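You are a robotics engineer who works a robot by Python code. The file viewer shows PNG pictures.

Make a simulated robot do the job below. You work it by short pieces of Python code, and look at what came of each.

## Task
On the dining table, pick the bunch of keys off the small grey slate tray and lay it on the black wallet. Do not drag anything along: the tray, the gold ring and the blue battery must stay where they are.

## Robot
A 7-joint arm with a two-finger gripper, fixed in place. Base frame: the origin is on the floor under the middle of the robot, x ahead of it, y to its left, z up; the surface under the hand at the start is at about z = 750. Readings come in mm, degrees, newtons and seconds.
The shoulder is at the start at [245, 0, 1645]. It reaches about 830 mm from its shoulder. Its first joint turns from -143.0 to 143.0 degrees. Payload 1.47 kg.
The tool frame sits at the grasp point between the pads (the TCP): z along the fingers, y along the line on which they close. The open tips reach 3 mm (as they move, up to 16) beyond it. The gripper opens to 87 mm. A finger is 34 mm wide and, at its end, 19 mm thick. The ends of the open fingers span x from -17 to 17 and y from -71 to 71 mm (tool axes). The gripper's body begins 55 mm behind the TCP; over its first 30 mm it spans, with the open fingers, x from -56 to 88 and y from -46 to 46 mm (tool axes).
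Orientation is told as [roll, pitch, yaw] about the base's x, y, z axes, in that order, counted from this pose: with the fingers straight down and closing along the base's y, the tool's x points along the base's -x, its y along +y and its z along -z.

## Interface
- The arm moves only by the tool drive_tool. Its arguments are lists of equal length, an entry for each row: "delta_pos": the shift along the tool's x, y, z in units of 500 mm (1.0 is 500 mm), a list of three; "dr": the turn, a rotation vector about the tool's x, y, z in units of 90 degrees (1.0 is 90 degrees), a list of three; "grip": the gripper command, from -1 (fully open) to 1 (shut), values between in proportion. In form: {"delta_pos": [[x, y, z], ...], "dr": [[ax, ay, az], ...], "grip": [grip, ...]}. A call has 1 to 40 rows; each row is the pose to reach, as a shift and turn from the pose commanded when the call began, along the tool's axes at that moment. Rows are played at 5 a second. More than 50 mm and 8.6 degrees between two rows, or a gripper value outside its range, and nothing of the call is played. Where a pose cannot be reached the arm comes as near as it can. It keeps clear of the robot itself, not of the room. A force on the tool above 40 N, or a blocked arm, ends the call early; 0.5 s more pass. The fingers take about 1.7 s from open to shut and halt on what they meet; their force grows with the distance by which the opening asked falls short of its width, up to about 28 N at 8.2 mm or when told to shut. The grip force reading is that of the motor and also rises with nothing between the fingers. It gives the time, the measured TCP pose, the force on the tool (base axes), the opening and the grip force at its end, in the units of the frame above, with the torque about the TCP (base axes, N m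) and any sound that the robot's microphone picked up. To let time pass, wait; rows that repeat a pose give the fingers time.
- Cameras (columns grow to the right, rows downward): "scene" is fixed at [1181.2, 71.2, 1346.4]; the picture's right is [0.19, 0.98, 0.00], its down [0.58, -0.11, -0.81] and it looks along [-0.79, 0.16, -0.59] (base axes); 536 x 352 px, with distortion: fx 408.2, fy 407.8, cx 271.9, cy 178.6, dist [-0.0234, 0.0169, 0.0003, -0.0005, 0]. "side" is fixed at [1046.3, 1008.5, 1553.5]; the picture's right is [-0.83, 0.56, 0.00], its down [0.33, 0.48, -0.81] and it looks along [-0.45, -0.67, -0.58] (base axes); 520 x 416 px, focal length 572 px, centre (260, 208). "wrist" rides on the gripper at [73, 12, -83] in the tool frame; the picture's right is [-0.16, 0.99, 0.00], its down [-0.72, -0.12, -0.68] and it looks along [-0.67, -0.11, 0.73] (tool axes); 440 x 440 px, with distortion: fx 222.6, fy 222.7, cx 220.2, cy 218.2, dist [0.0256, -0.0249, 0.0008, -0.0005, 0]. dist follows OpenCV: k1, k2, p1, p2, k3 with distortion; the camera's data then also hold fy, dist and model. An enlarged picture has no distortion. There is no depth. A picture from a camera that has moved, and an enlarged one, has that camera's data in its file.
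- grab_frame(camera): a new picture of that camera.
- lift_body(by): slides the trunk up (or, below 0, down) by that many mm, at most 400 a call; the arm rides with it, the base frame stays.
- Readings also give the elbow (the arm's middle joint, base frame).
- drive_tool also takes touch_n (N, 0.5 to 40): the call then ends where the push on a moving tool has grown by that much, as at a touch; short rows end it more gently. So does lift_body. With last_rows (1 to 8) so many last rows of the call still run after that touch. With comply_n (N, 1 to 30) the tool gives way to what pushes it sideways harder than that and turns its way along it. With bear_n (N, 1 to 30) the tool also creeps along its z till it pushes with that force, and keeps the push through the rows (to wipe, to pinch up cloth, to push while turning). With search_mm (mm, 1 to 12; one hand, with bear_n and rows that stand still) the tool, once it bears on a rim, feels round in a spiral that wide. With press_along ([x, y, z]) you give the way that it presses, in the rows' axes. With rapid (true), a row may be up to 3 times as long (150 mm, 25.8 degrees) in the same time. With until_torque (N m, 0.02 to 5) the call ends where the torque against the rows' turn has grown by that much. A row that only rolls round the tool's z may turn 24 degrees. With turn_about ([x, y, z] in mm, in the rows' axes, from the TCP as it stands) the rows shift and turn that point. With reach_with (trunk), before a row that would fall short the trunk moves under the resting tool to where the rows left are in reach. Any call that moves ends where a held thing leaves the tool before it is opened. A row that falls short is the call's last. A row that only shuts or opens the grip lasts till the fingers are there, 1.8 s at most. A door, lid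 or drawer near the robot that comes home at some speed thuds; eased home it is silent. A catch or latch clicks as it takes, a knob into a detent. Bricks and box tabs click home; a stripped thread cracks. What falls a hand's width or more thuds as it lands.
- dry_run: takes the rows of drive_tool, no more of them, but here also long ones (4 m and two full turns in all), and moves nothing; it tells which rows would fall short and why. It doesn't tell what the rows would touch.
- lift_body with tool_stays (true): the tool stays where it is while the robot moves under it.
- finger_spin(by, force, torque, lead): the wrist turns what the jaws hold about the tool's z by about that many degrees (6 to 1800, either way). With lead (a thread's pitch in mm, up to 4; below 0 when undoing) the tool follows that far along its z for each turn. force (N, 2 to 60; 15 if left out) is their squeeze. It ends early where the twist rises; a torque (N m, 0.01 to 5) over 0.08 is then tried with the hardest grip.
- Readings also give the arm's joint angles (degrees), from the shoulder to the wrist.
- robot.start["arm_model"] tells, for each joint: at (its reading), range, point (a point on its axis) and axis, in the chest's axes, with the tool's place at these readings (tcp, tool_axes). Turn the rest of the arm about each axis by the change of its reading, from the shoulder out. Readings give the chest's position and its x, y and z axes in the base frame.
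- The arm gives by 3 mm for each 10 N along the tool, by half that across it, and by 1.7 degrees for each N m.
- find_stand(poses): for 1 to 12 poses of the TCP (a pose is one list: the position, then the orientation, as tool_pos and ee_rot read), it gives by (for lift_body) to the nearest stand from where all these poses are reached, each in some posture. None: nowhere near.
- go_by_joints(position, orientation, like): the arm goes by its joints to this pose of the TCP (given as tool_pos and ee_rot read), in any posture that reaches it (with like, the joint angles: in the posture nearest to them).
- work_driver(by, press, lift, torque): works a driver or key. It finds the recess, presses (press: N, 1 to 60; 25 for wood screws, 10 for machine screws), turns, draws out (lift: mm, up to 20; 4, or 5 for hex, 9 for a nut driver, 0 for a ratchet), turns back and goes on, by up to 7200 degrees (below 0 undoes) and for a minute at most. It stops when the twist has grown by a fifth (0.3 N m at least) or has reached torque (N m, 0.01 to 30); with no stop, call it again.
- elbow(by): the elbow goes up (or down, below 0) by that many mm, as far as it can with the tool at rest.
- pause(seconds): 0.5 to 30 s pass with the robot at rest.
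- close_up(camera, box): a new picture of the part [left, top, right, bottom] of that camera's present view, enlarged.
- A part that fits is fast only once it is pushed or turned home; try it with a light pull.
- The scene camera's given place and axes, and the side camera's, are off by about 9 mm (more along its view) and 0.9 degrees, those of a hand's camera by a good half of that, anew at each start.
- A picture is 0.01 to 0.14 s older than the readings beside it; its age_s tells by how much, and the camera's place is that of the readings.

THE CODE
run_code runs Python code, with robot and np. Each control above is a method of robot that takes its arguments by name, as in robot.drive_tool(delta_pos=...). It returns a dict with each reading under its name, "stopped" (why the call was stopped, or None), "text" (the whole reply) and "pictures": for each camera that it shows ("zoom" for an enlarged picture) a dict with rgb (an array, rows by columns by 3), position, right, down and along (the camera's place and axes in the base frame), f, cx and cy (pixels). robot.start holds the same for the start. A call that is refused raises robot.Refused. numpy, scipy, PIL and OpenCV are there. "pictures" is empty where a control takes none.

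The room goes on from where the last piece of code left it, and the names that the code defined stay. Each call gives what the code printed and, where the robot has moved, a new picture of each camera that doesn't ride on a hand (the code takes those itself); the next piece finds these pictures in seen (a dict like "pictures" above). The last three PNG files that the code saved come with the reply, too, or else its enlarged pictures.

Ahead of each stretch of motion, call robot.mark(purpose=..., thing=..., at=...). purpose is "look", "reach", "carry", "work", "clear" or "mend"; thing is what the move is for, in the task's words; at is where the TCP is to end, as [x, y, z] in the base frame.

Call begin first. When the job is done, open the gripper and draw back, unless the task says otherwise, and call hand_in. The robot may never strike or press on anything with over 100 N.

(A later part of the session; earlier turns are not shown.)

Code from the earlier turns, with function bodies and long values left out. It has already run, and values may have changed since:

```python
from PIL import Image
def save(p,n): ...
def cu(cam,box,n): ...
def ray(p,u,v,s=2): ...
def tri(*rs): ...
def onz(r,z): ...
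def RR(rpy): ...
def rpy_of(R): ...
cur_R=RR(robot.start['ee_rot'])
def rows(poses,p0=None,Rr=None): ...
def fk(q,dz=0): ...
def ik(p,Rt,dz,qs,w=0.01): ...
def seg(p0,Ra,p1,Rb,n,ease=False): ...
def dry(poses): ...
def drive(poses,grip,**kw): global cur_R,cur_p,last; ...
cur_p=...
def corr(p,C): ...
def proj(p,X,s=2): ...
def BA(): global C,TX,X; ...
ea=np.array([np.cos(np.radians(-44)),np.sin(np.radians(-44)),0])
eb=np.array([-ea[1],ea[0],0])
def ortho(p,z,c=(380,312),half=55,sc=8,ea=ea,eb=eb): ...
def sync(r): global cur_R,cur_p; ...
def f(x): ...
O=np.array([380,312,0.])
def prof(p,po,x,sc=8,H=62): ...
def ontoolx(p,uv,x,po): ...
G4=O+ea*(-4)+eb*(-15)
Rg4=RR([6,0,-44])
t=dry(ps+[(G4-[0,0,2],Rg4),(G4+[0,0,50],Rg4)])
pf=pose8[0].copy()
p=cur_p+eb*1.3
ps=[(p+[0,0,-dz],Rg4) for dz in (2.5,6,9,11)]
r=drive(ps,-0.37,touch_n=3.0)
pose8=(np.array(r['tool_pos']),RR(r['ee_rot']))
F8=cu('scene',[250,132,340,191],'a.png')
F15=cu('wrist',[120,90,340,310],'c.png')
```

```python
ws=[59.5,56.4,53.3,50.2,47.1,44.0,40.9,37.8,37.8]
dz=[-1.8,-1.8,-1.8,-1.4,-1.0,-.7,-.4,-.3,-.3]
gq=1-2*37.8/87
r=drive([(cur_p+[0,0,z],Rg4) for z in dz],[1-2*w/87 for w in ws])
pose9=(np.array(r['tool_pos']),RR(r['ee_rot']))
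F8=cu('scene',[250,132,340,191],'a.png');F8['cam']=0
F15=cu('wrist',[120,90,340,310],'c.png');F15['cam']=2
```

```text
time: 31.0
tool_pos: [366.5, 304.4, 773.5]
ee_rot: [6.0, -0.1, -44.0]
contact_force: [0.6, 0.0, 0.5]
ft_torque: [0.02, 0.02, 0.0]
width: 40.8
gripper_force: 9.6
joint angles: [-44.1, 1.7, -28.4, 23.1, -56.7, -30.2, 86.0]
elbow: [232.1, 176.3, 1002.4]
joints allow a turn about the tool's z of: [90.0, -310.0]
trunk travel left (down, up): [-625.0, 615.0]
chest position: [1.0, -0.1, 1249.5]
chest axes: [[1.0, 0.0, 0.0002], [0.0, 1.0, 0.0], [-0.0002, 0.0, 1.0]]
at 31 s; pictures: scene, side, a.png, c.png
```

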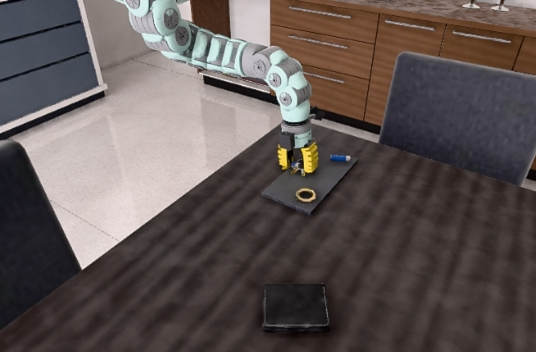

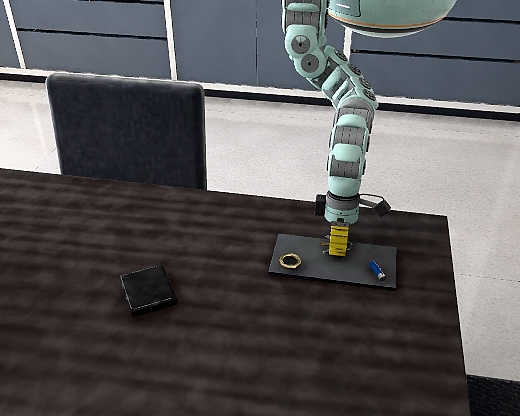

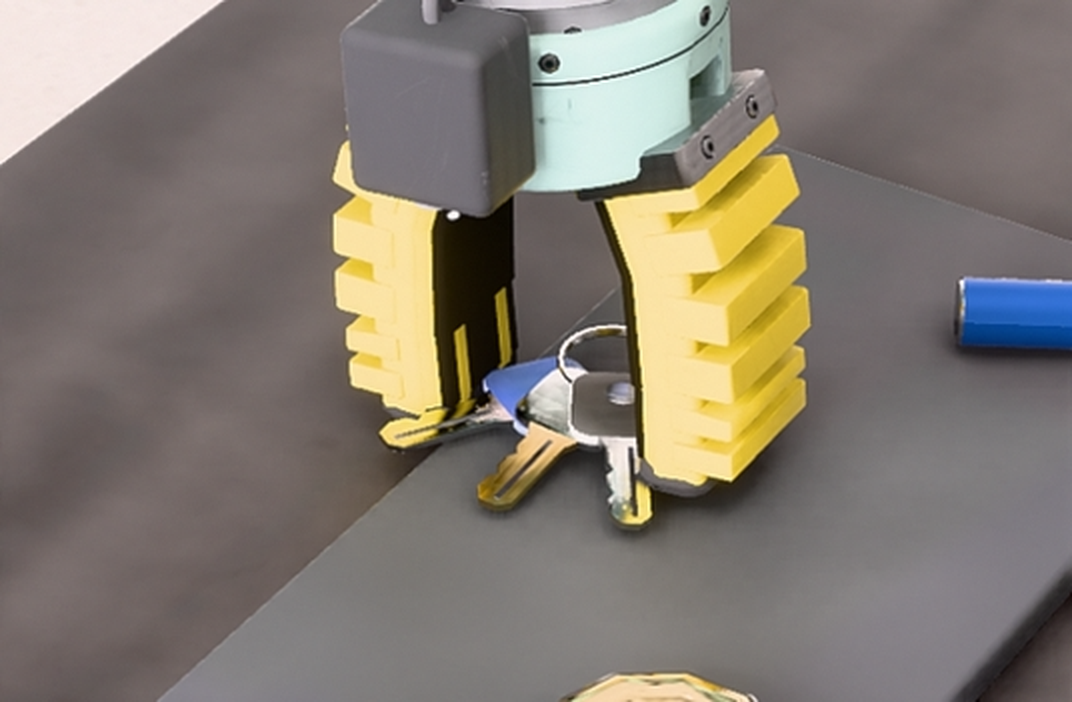

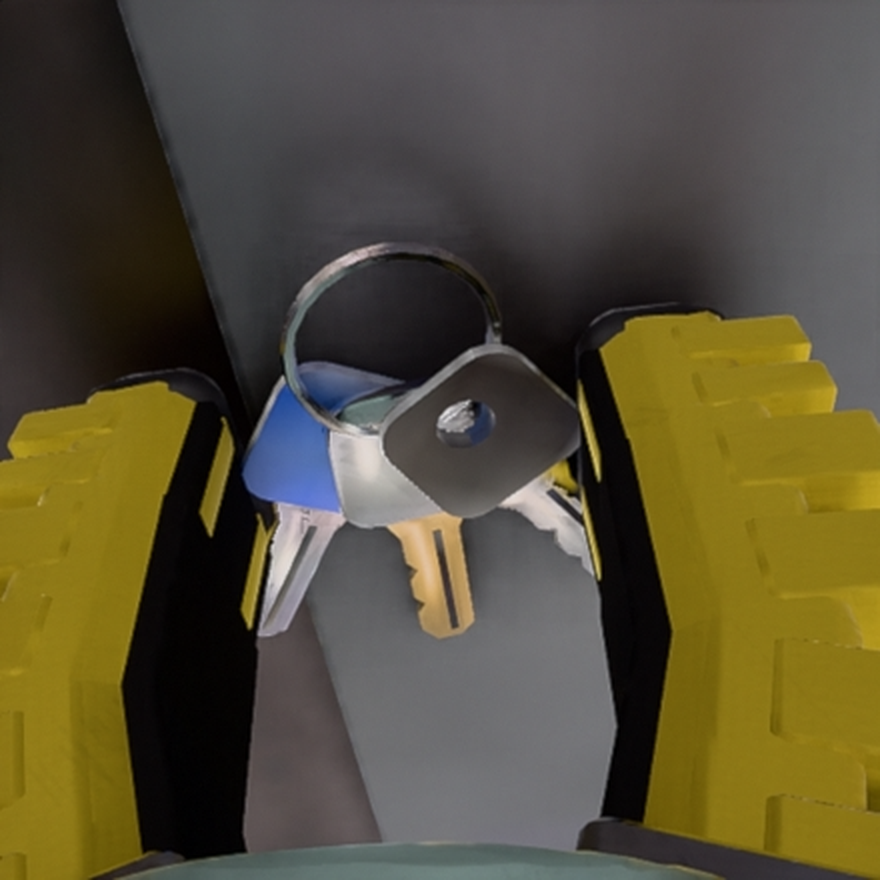

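```python
robot.mark(purpose='carry',thing='bunch of keys',at=[762,195,789])
r=drive([(cur_p+[0,0,z],cur_R) for z in (1.5,4,8,14,22,30)],gq)
pose10=(np.array(r['tool_pos']),RR(r['ee_rot']))
F16=cu('scene',[250,122,340,181],'a.png');F16['cam']=0
F17=cu('side',[295,195,382,265],'b.png');F17['cam']=1
F18=cu('wrist',[120,90,340,310],'c.png');F18['cam']=2
```

```text
time: 32.2
tool_pos: [367.3, 302.5, 787.8]
ee_rot: [6.0, 0.0, -44.0]
contact_force: [-0.1, 0.7, 0.2]
ft_torque: [-0.02, 0.0, -0.01]
width: 39.1
gripper_force: 4.0
joint angles: [-46.3, 2.0, -28.9, 24.1, -58.0, -31.2, 84.8]
elbow: [231.5, 183.7, 1010.1]
joints allow a turn about the tool's z of: [90.0, -310.0]
trunk travel left (down, up): [-625.0, 615.0]
chest position: [0.9, -0.1, 1249.5]
chest axes: [[1.0, 0.0, 0.0], [0.0, 1.0, 0.0], [0.0, 0.0, 1.0]]
stopped in row 5: the held thing left the tool; the commanded pose is now the measured one
at 32 s; pictures: scene, side, a.png, b.png, c.png
```

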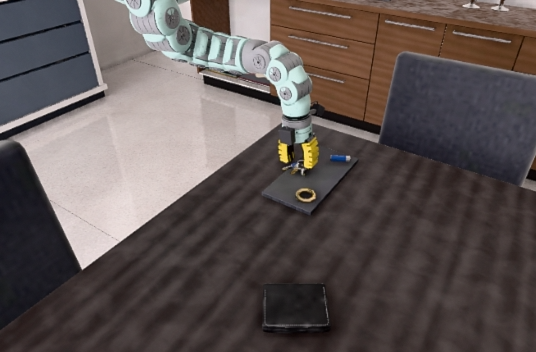

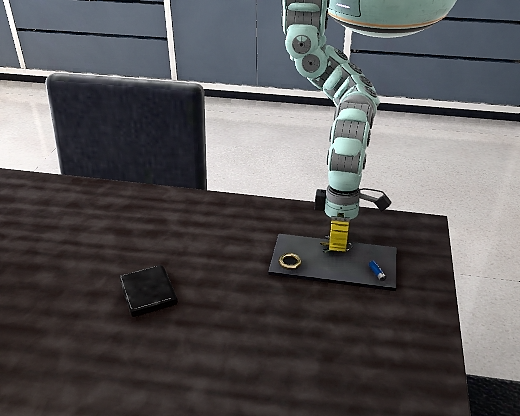

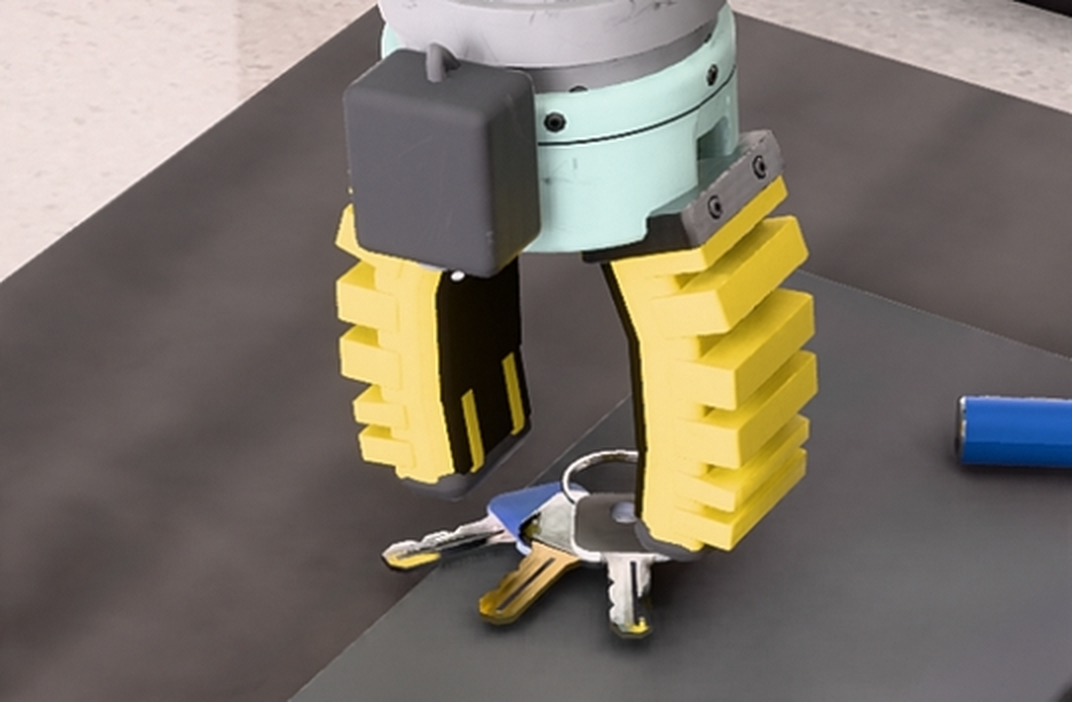

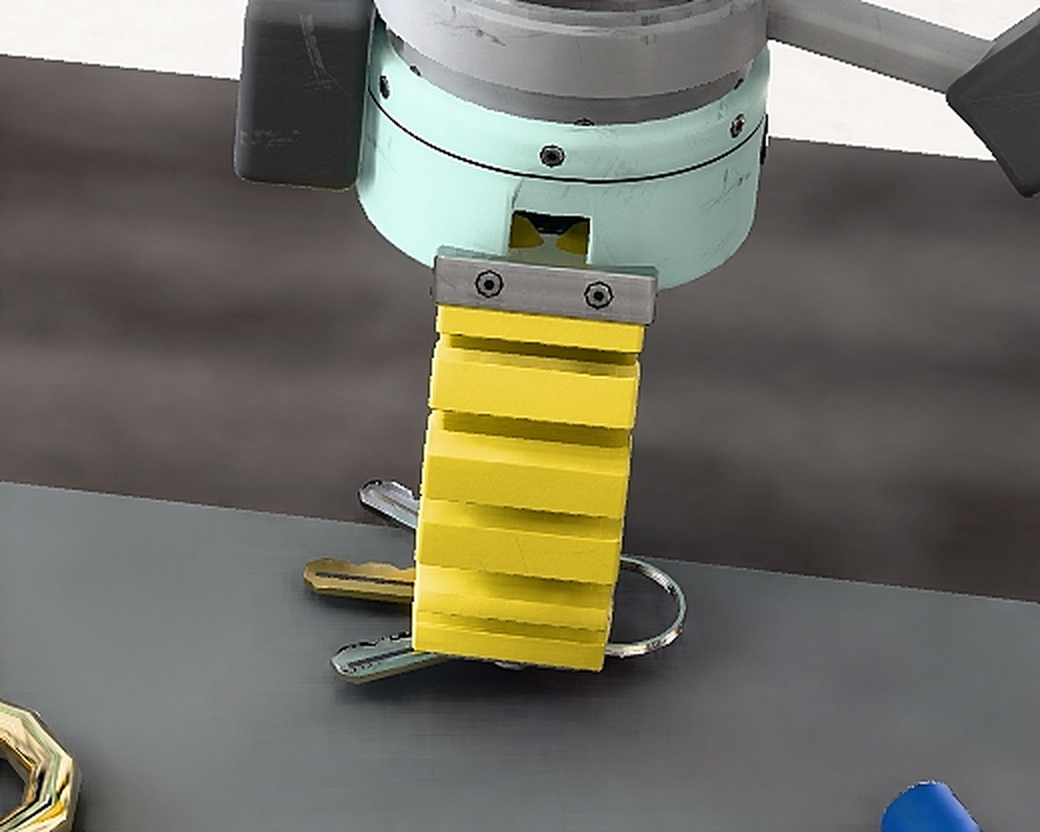

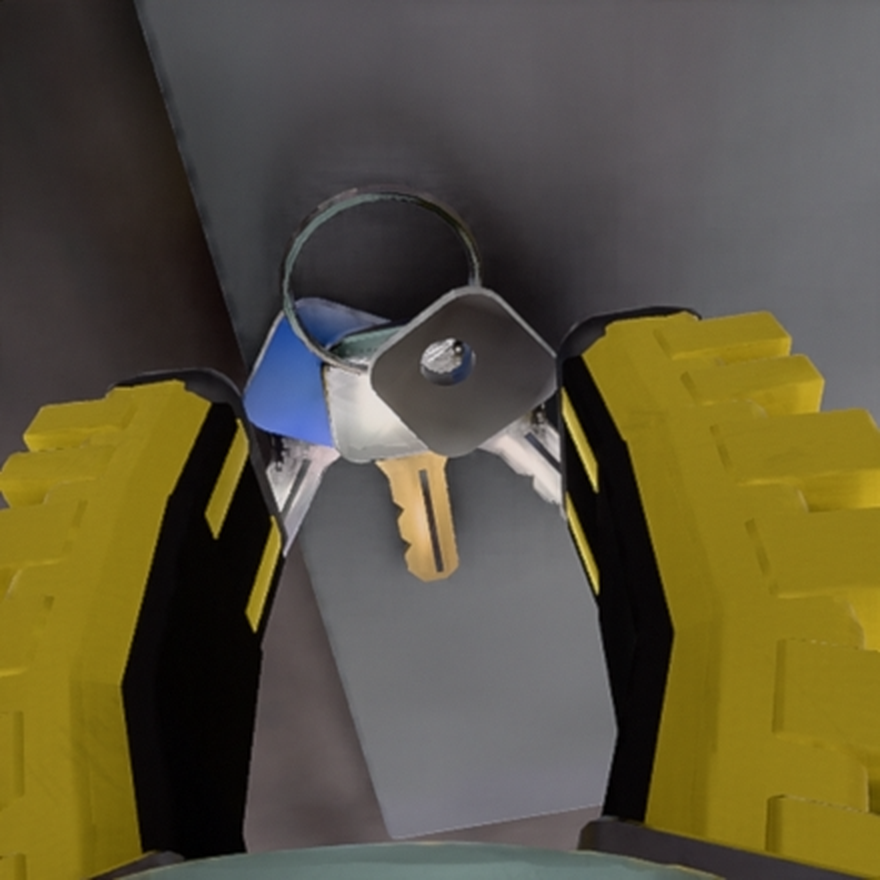

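```python
def T(*o): return tri(*[ray(corr(p,C),u,v) for p,u,v in o])
def ab(P): return np.array([(P-O)@ea,(P-O)@eb,P[2]])
print('gripped')
for nm,o in (('hole',[(F8,622,392),(F15,466,423)]),('gg',[(F8,494,494),(F15,455,628)]),('gg2',[(F8,543,447),(F15,438,530)]),('gb',[(F8,393,436),(F15,267,624)]),('gs2',[(F8,632,447),(F15,551,490)])):
    P,e=T(*o);print(nm,ab(P),e,pose9[1].T@(P-pose9[0]))
print('now')
for nm,o in (('hole',[(F16,625,511),(F18,448,361)]),('gg',[(F16,495,607),(F18,440,571),(F17,318,575)]),('gg2',[(F16,545,563),(F18,424,470)]),('gs2',[(F16,636,563),(F18,531,428)])):
    P,e=T(*o);print(nm,ab(P),e,pose10[1].T@(P-pose10[0]))
print('finger, gripped / free')
for p,po,l in ((F15,pose9,(((227,428),8.6),((205,525),8.6),((583,392),8.6),((601,472),8.6))),(F18,pose10,(((243,430),8.6),((212,527),8.6),((566,398),8.6),((598,480),8.6)))):
    print([ontoolx(p,uv,x,po) for uv,x in l])
Image.fromarray(ortho(F18,763.5)).save('a.png')
```

```text
gripped
hole [ -9.8  -6.5 767.8] [0.6, 0.6] [5.4 7.7 6.5]
gg [ 32.8 -12.4 764.6] [0.2, 0.2] [-37.2   1.5   9.2]
gg2 [ 11.7 -12.6 763.8] [0.0, 0.0] [-16.1   1.2   9.9]
gb [ 25.2 -41.  763.6] [0.0, 0.0] [-29.6 -27.1   7.2]
gs2 [  5.2   4.  766.5] [0.8, 0.8] [-9.6 18.   8.9]
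now
hole [-10.6  -6.2 767.4] [0.5, 0.5] [ 8.   7.3 21.3]
gg [ 32.8 -12.2 765.3] [0.7, 0.4, 0.8] [-35.3   1.   22.7]
gg2 [ 10.9 -12.4 764.1] [0.1, 0.1] [-13.4   0.7  23.9]
gs2 [  4.1   4.7 766.8] [0.5, 0.5] [-6.6 18.  23. ]
finger, gripped / free
[array([  8.6, -22.3,   6.6]), array([  8.6, -22.3, -10.6]), array([ 8.6, 21.2,  5.1]), array([ 8.6, 21. , -9.3])]
[array([  8.6, -20.2,  10.2]), array([  8.6, -21.6,  -7.5]), array([ 8.6, 21.1,  8.7]), array([ 8.6, 22.4, -6.9])]
at 32 s; pictures: a.png
```

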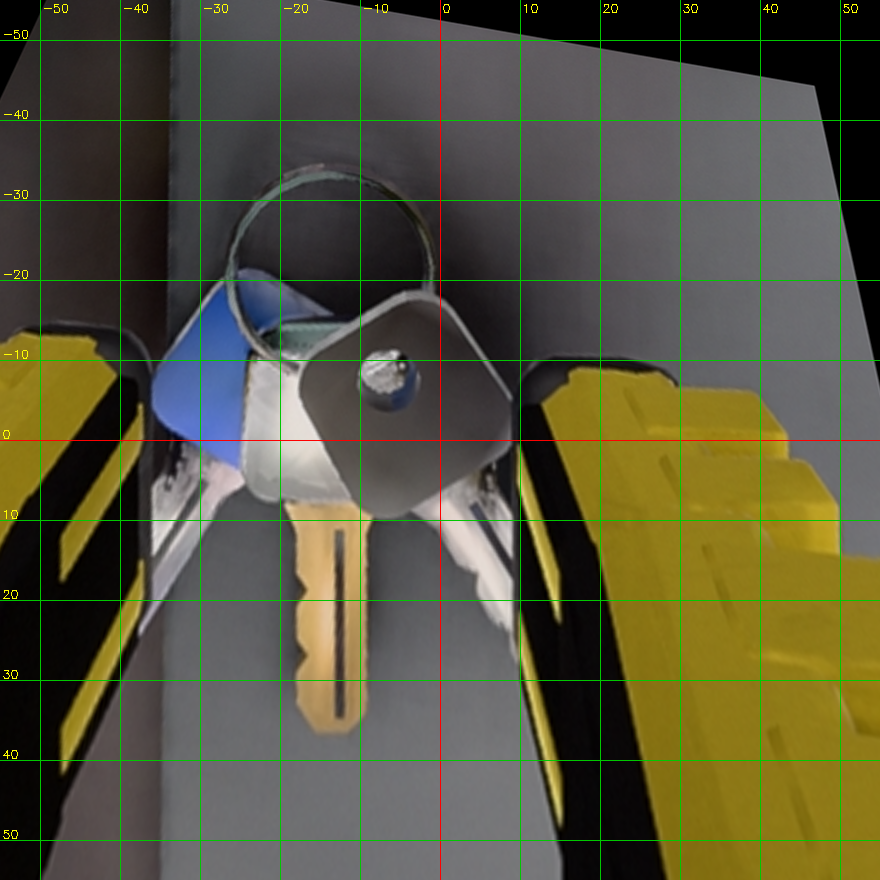

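```python
G5=O+ea*(-11.5)+eb*(-14.3);G5[2]=772.5;print(G5)
robot.mark(purpose='mend',thing='bunch of keys',at=G5.tolist())
ps=seg(cur_p,cur_R,[G5[0],G5[1],783],Rg4,4,ease=True)
go=1-2*51/87
r=drive(ps,go)
pose11=(np.array(r['tool_pos']),RR(r['ee_rot']));print(ab(pose11[0]))
F19=cu('wrist',[130,105,330,305],'c.png');F19['cam']=2
```

```text
[361.8 309.7 772.5]
time: 33.3
tool_pos: [363.1, 311.7, 782.3]
ee_rot: [6.1, -0.1, -44.1]
contact_force: [0.3, 0.6, 0.2]
ft_torque: [0.0, 0.01, 0.02]
width: 52.6
gripper_force: 4.4
joint angles: [-45.4, 2.3, -28.9, 23.1, -57.8, -30.7, 87.5]
elbow: [228.9, 180.6, 1005.4]
joints allow a turn about the tool's z of: [80.0, -310.0]
trunk travel left (down, up): [-625.0, 615.0]
chest position: [0.9, -0.1, 1249.5]
chest axes: [[1.0, 0.0, 0.0], [0.0, 1.0, 0.0], [0.0, 0.0, 1.0]]
[-11.9 -12.  782.3]
at 33 s; pictures: scene, side, c.png
```

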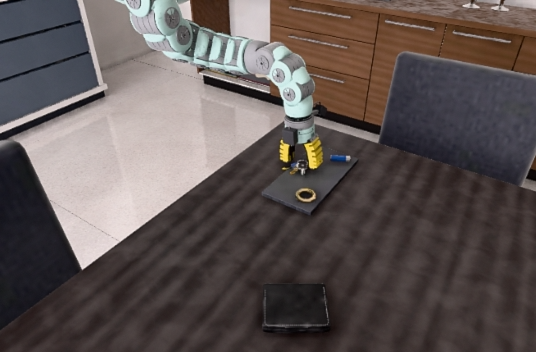

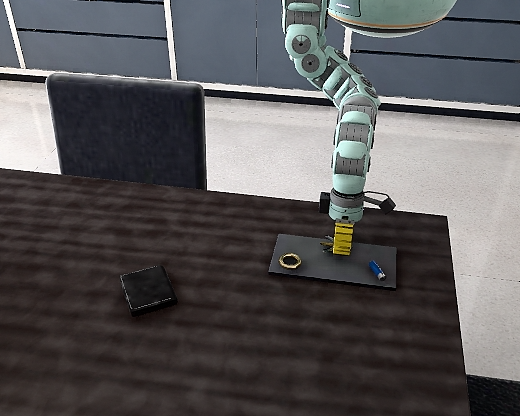

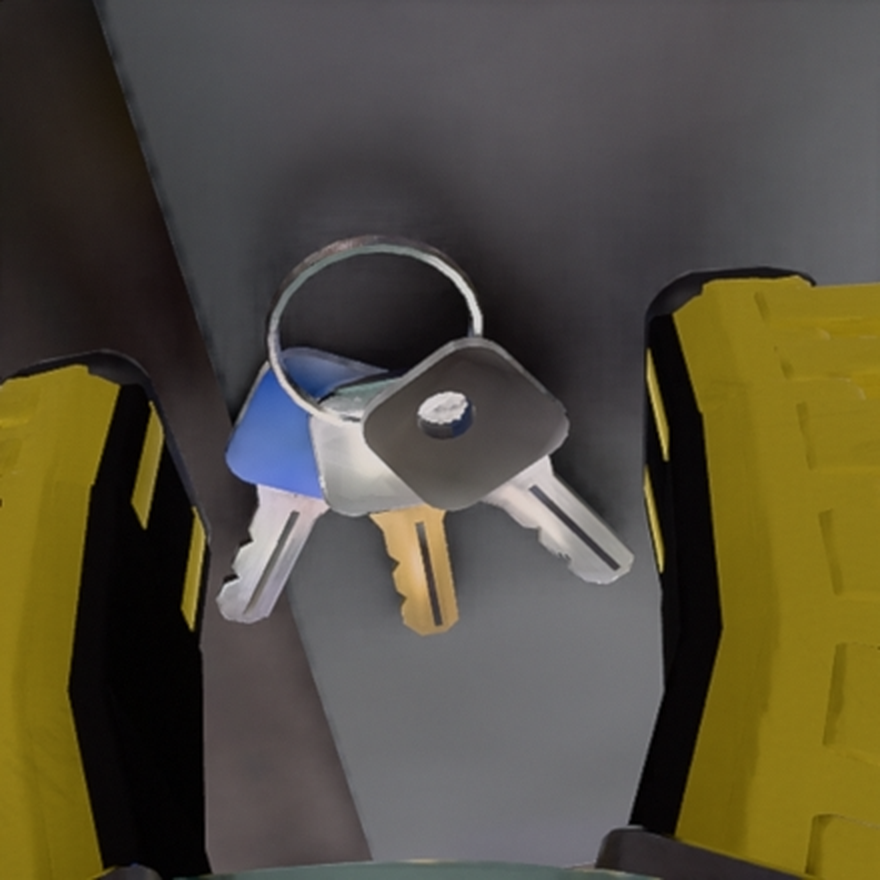

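```python
pf=pose11[0].copy();pf[2]=772.8;ys=[]
for nm,uv,z in (('blue',(226,460),763.5),('silver',(569,428),768),('edge',(228,410),761.2)):
    P=onz(ray(corr(F19,C),*uv),z);q=pose11[1].T@(P-pf);ys.append(q);print(nm,ab(P),q)
for uv,x in (((156,412),8.6),((649,358),8.6),((198,517),-8.6),((646,474),-8.6)):print(ontoolx(F19,uv,x,pose11))
```

```text
blue [ -4.  -36.3 763.5] [ -7.9 -25.2   6.7]
silver [ -2.6   8.3 768. ] [-9.3 19.7  6.9]
edge [-10.3 -34.4 761.2] [ -1.7 -23.6   9.2]
[  8.6 -28.5   6.1]
[ 8.6 26.2  5.2]
[ -8.6 -28.7   6.5]
[-8.6 26.4  5.6]
at 33 s; pictures: none, as the robot has not moved
```

```python
p=cur_p-eb*1.3+ea*2.3
ps=[(np.array([p[0],p[1],z]),Rg4) for z in (780.5,777.5,775.5,774.5,773.7,773,772.3,771.6,770.9,770.2,769.5)]
r=drive(ps,go,touch_n=2.0)
pose11=(np.array(r['tool_pos']),RR(r['ee_rot']));print(ab(pose11[0]))
F20=cu('scene',[250,132,340,191],'a.png');F20['cam']=0
F19=cu('wrist',[130,105,330,305],'c.png');F19['cam']=2
```

```text
time: 35.7
tool_pos: [363.0, 308.5, 771.4]
ee_rot: [6.0, 0.0, -44.0]
contact_force: [-0.6, -0.6, 0.2]
ft_torque: [0.03, -0.03, 0.03]
width: 52.6
gripper_force: 4.2
joint angles: [-44.0, 1.8, -28.5, 22.6, -56.7, -29.9, 87.7]
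elbow: [231.1, 181.3, 1000.7]
joints allow a turn about the tool's z of: [80.0, -310.0]
trunk travel left (down, up): [-625.0, 615.0]
chest position: [0.9, -0.1, 1249.5]
chest axes: [[1.0, 0.0, 0.0], [0.0, 1.0, 0.0], [0.0, 0.0, 1.0]]
stopped in row 9: the force on the tool changed by as much as was asked; the commanded pose now lies on the row's line, as far along as the tool got
[ -9.8 -14.3 771.4]
at 36 s; pictures: scene, side, a.png, c.png
```

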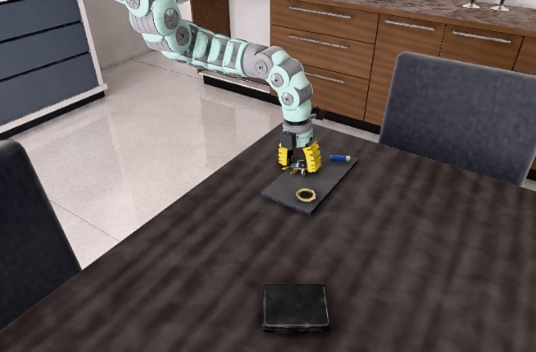

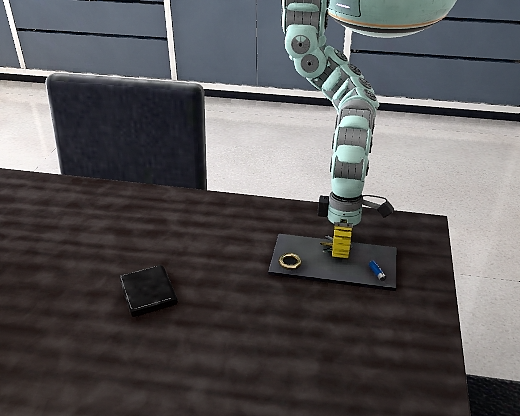

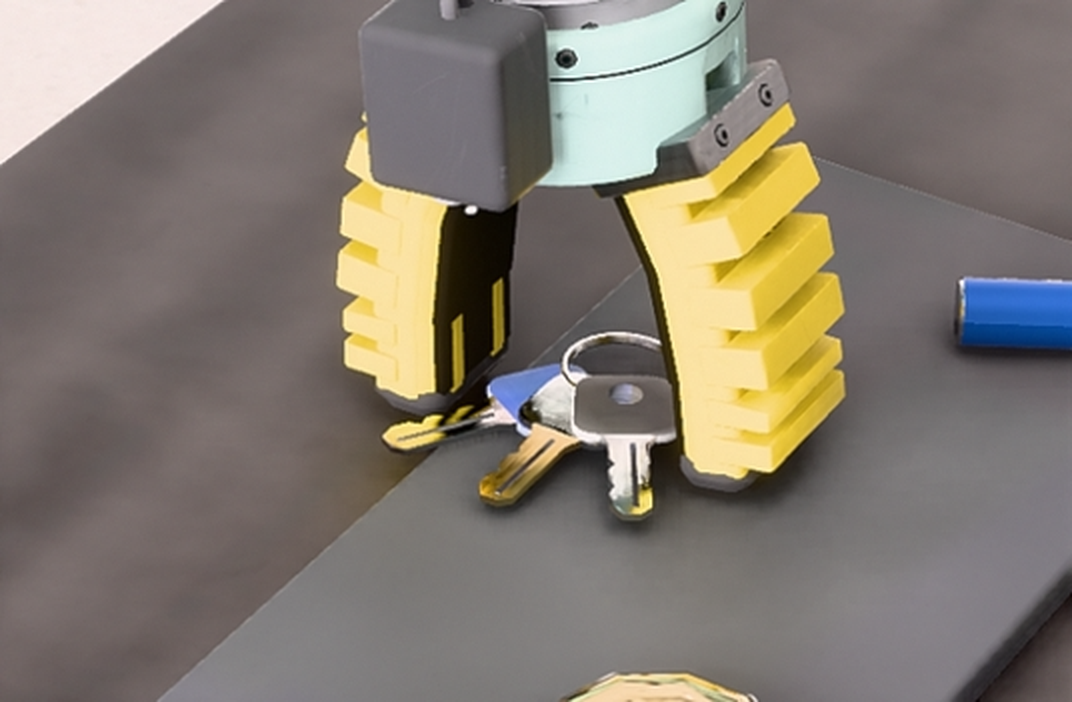

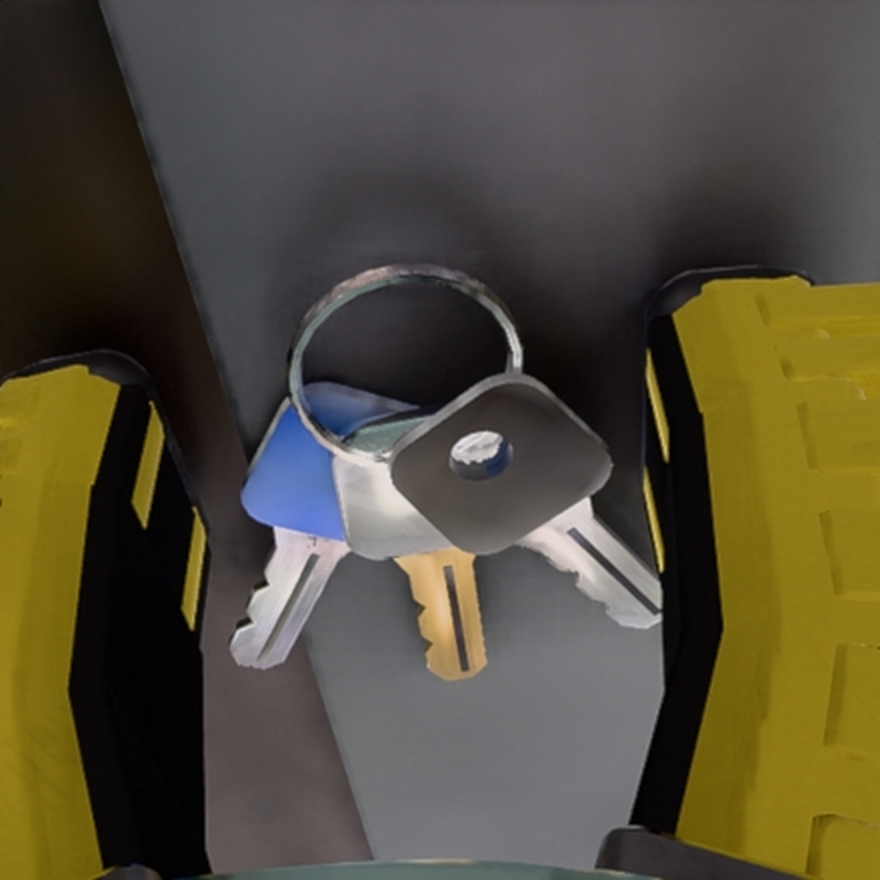

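```python
ws=[51,47.8,44.6,41.4,38.2,38.2]
gq=1-2*38.2/87
r=drive([(cur_p+eb*1.2,cur_R) for z in ws],[1-2*w/87 for w in ws])
pose12=(np.array(r['tool_pos']),RR(r['ee_rot']));print(ab(pose12[0]))
F21=cu('scene',[250,132,340,191],'a.png');F21['cam']=0
F22=cu('wrist',[130,105,330,305],'c.png');F22['cam']=2
```

```text
time: 38.0
tool_pos: [364.2, 309.6, 773.7]
ee_rot: [6.0, 0.0, -44.0]
contact_force: [-0.1, -1.7, 3.0]
mean force: [-0.7, -1.2, 3.29]
ft_torque: [-0.04, 0.0, 0.01]
width: 44.0
gripper_force: 18.2
joint angles: [-44.0, 2.0, -28.5, 22.6, -56.8, -30.0, 87.8]
elbow: [228.5, 181.3, 1001.8]
joints allow a turn about the tool's z of: [80.0, -310.0]
trunk travel left (down, up): [-625.0, 615.0]
chest position: [1.0, -0.1, 1249.5]
chest axes: [[1.0, 0.0, 0.0001], [0.0, 1.0, 0.0], [-0.0001, 0.0, 1.0]]
[ -9.7 -12.7 773.7]
at 38 s; pictures: scene, side, a.png, c.png
```

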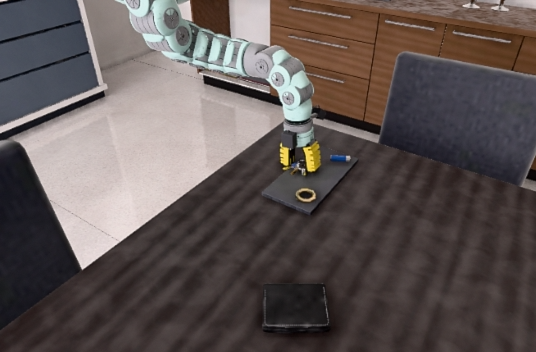

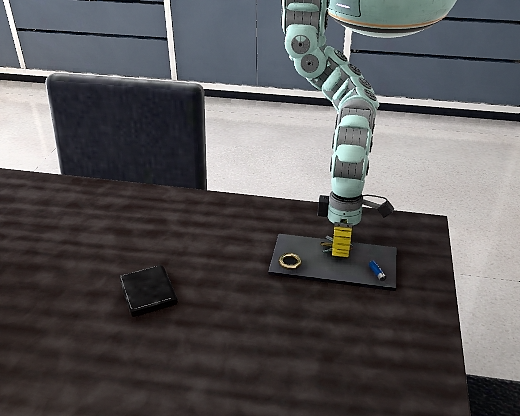

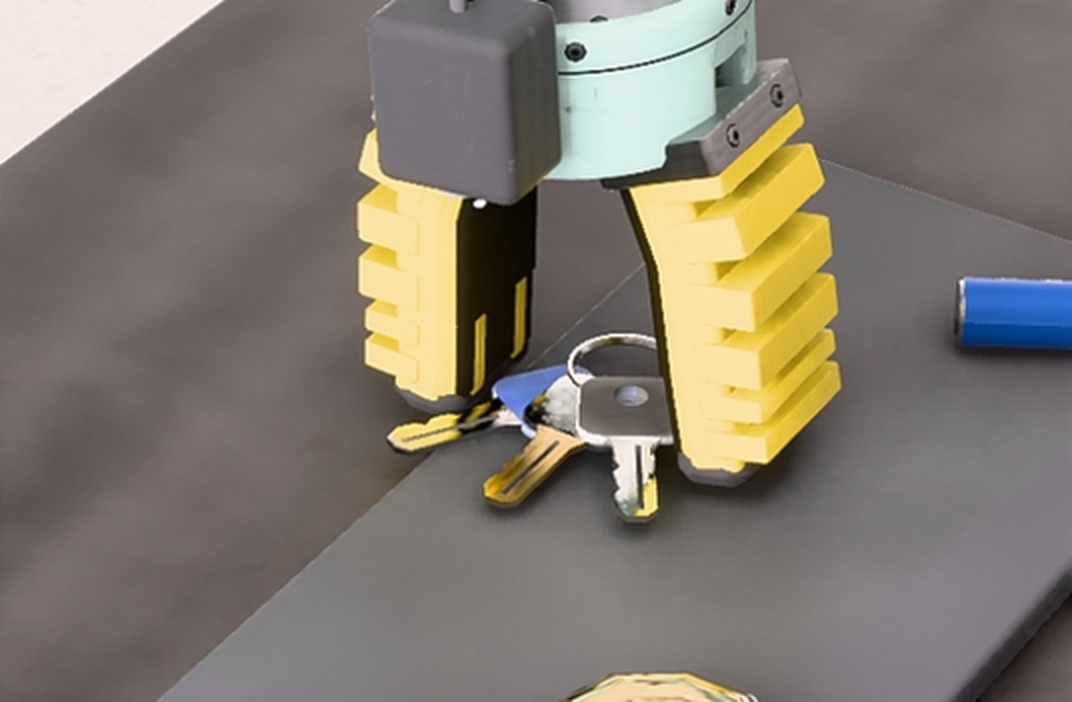

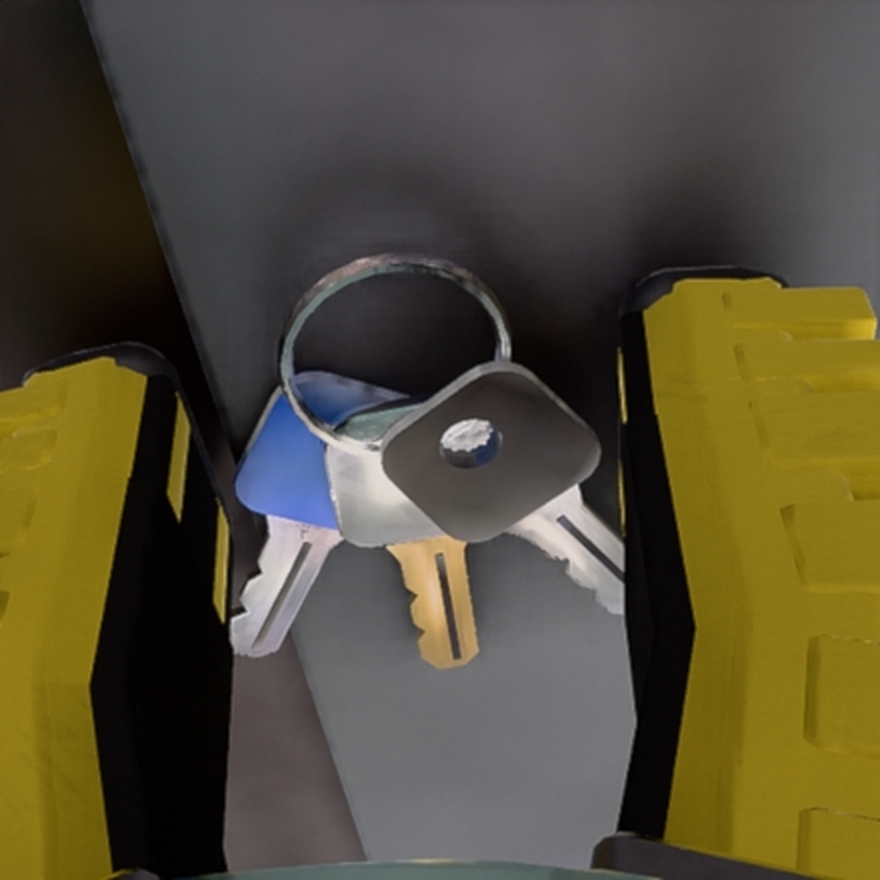

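```python
robot.mark(purpose='carry',thing='bunch of keys',at=[762,195,789])
r=drive([(cur_p+[0,0,z]+eb*s,cur_R) for z,s in ((2,0),(4.5,0),(8,0),(13,1),(19,4),(24,8))],gq)
pose13=(np.array(r['tool_pos']),RR(r['ee_rot']))
F23=cu('scene',[250,122,340,181],'a.png');F23['cam']=0
F24=cu('side',[295,195,382,265],'b.png');F24['cam']=1
F25=cu('wrist',[130,105,330,305],'c.png');F25['cam']=2
```

```text
time: 39.6
tool_pos: [370.0, 316.9, 797.0]
ee_rot: [6.1, 0.1, -44.0]
contact_force: [-0.2, -0.1, -0.8]
ft_torque: [-0.03, 0.02, -0.02]
width: 42.3
gripper_force: 16.9
joint angles: [-46.2, 3.0, -29.0, 23.6, -58.3, -31.8, 86.6]
elbow: [235.4, 190.3, 1013.8]
joints allow a turn about the tool's z of: [80.0, -310.0]
trunk travel left (down, up): [-625.0, 615.0]
chest position: [0.9, -0.1, 1249.5]
chest axes: [[1.0, 0.0, 0.0001], [0.0, 1.0, 0.0], [-0.0001, 0.0, 1.0]]
at 40 s; pictures: scene, side, a.png, b.png, c.png
```

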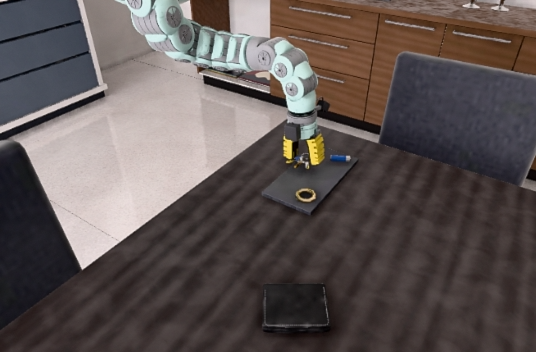

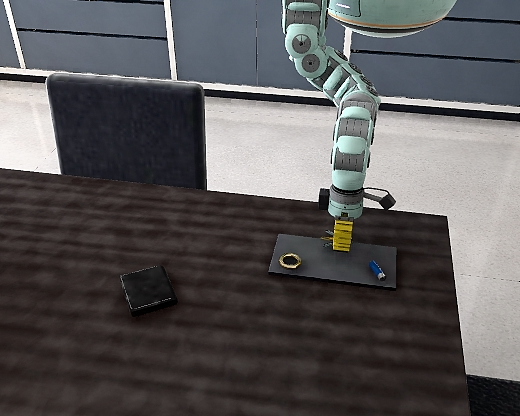

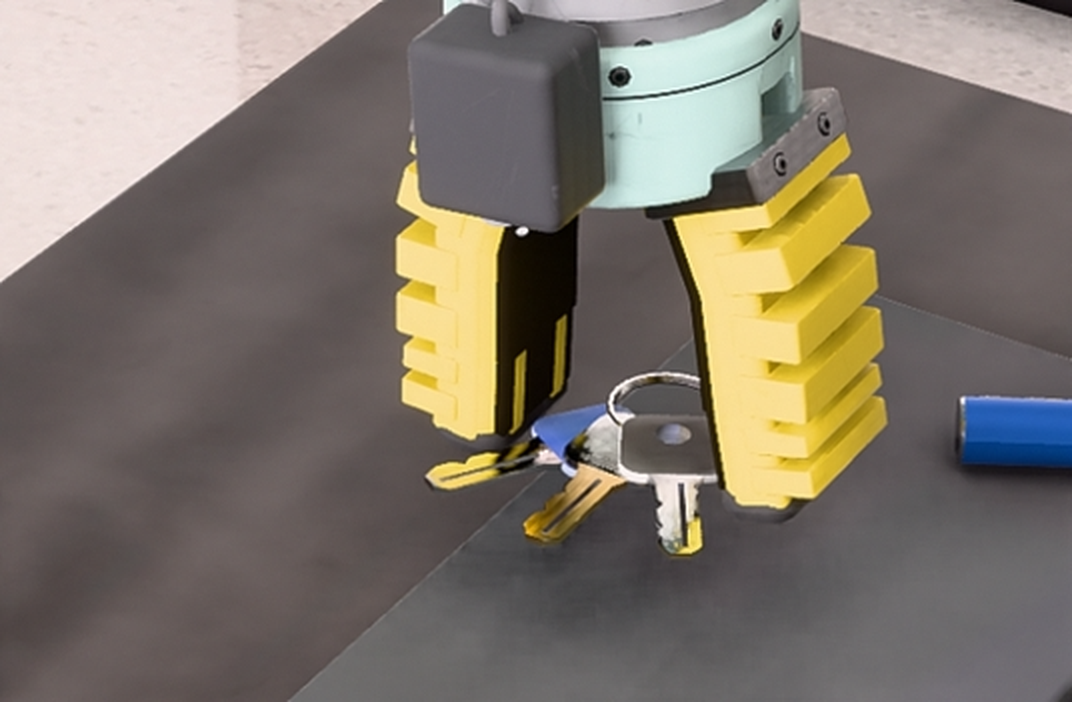

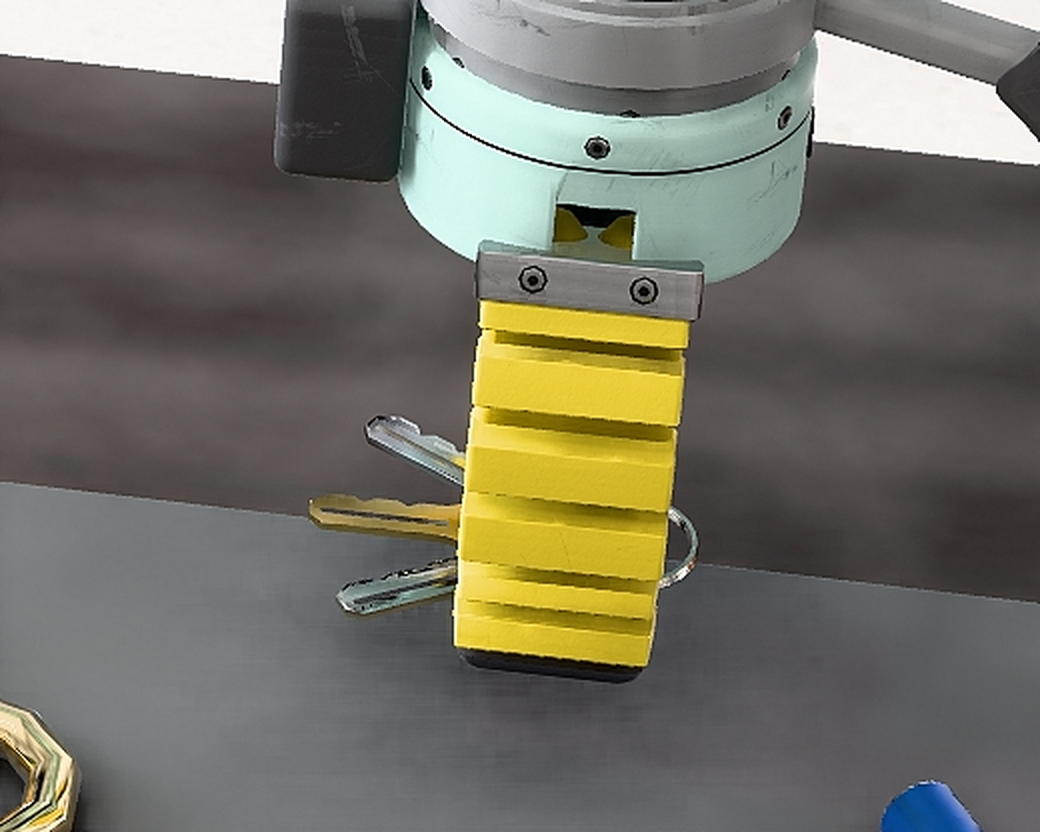

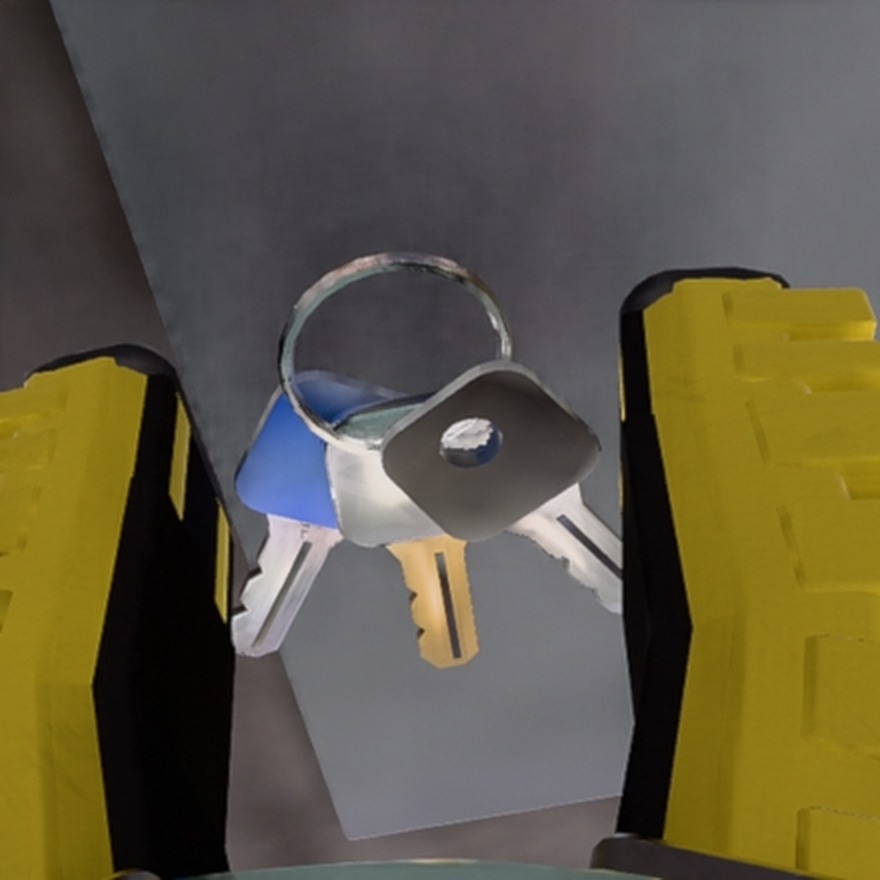

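```python
Wp=np.array([753,192.5,0])
for lean in (6,8,10,12):
  for d in (170,200,230):
    Rw=RR([0,-lean,18]);z=np.array([0,0,d]);mid=np.array([690,212,822.])
    ps=seg(cur_p,cur_R,mid,Rw,12)+seg(mid,Rw,mid+z,Rw,6)+seg(mid+z,Rw,Wp+[0,0,803]+z,Rw,4)+seg(Wp+[0,0,803]+z,Rw,Wp+[0,0,783]+z,Rw,2)
    print(lean,d,dry(ps)[:150])
```

```text
6 170 would fall short: row 22, 23, 24 (row 22: the arm can't take that pose from this posture; short by 16.0 mm and 0.0 degrees; no clear posture reaches t
6 200 would fall short: row 22, 23, 24 (row 22: the arm can't take that pose from this posture; short by 16.0 mm and 0.0 degrees; no clear posture reaches t
6 230 would fall short: row 22, 23, 24 (row 22: the arm can't take that pose from this posture; short by 17.0 mm and 0.0 degrees; no clear posture reaches t
8 170 would fall short: row 22, 23, 24 (row 22: the arm can't take that pose from this posture; short by 7.0 mm and 0.0 degrees; no clear posture reaches th
8 200 would fall short: row 22, 23, 24 (row 22: the arm can't take that pose from this posture; short by 6.0 mm and 0.0 degrees; no clear posture reaches th
8 230 would fall short: row 22, 23, 24 (row 22: the arm can't take that pose from this posture; short by 7.0 mm and 0.0 degrees; no clear posture reaches th
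10 170 every row is in reach
10 200 every row is in reach
10 230 every row is in reach
12 170 every row is in reach
12 200 every row is in reach
12 230 every row is in reach
at 40 s; pictures: scene, side
```

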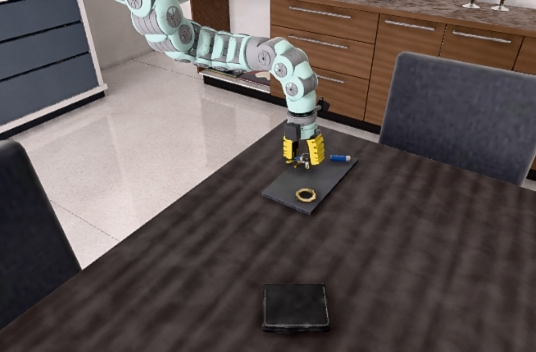

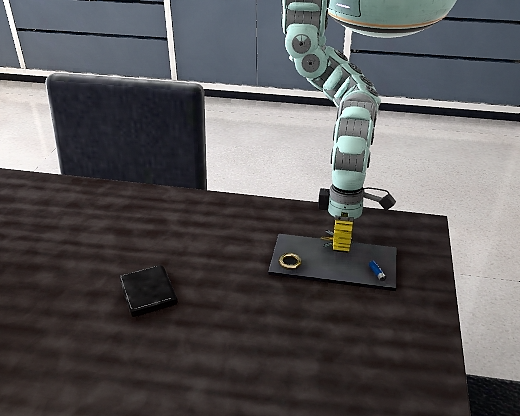

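```python
Rw=RR([0,-11,18]);mid=np.array([692,206,820.]);Wp=np.array([751,192,0.])
robot.mark(purpose='carry',thing='bunch of keys',at=[751,192,787])
ps=seg(cur_p,cur_R,mid,Rw,14,ease=True)
z0=cur_p[2]
for i,(p,R) in enumerate(ps):
    s=(i+1)/14;p[2]=z0+(mid[2]-z0)*min(1,s*3)+8*np.sin(np.pi*s)
t=dry(ps);print(t)
if t.startswith('every'):
    r=drive(ps,gq)
    if r['stopped'] is None:
        r=robot.lift_body(by=-190,tool_stays=True);print(r['text']);sync(r)
    pose14=(np.array(r['tool_pos']),RR(r['ee_rot']))
    F26=cu('wrist',[90,60,370,340],'c.png');F26['cam']=2
```

```text
every row is in reach
time: 42.9
tool_pos: [693.6, 207.5, 820.0]
ee_rot: [0.1, -10.9, 17.9]
contact_force: [-0.2, 0.0, -0.4]
ft_torque: [-0.01, 0.0, 0.0]
width: 41.9
gripper_force: 16.7
joint angles: [-0.2, 20.4, -16.4, 4.8, -17.7, -24.6, 13.8]
elbow: [517.6, 116.7, 1071.9]
joints allow a turn about the tool's z of: [160.0, -190.0]
trunk travel left (down, up): [-625.0, 615.0]
chest position: [0.9, -0.1, 1249.1]
chest axes: [[1.0, 0.0, 0.0], [0.0, 1.0, 0.0], [0.0, 0.0, 1.0]]
time: 46.2
tool_pos: [693.0, 206.8, 821.7]
ee_rot: [0.1, -10.9, 17.9]
contact_force: [0.6, 0.4, -1.0]
ft_torque: [-0.03, 0.01, -0.01]
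width: 41.9
gripper_force: 16.9
joint angles: [4.6, 23.0, -24.0, 13.7, -22.2, -39.2, 9.6]
elbow: [523.6, 124.9, 974.9]
trunk travel left (down, up): [-435.0, 805.0]
chest position: [-0.3, -0.4, 1062.8]
chest axes: [[1.0, 0.0, 0.0], [0.0, 1.0, 0.0], [0.0, 0.0, 1.0]]
at 46 s; pictures: scene, side, c.png
```

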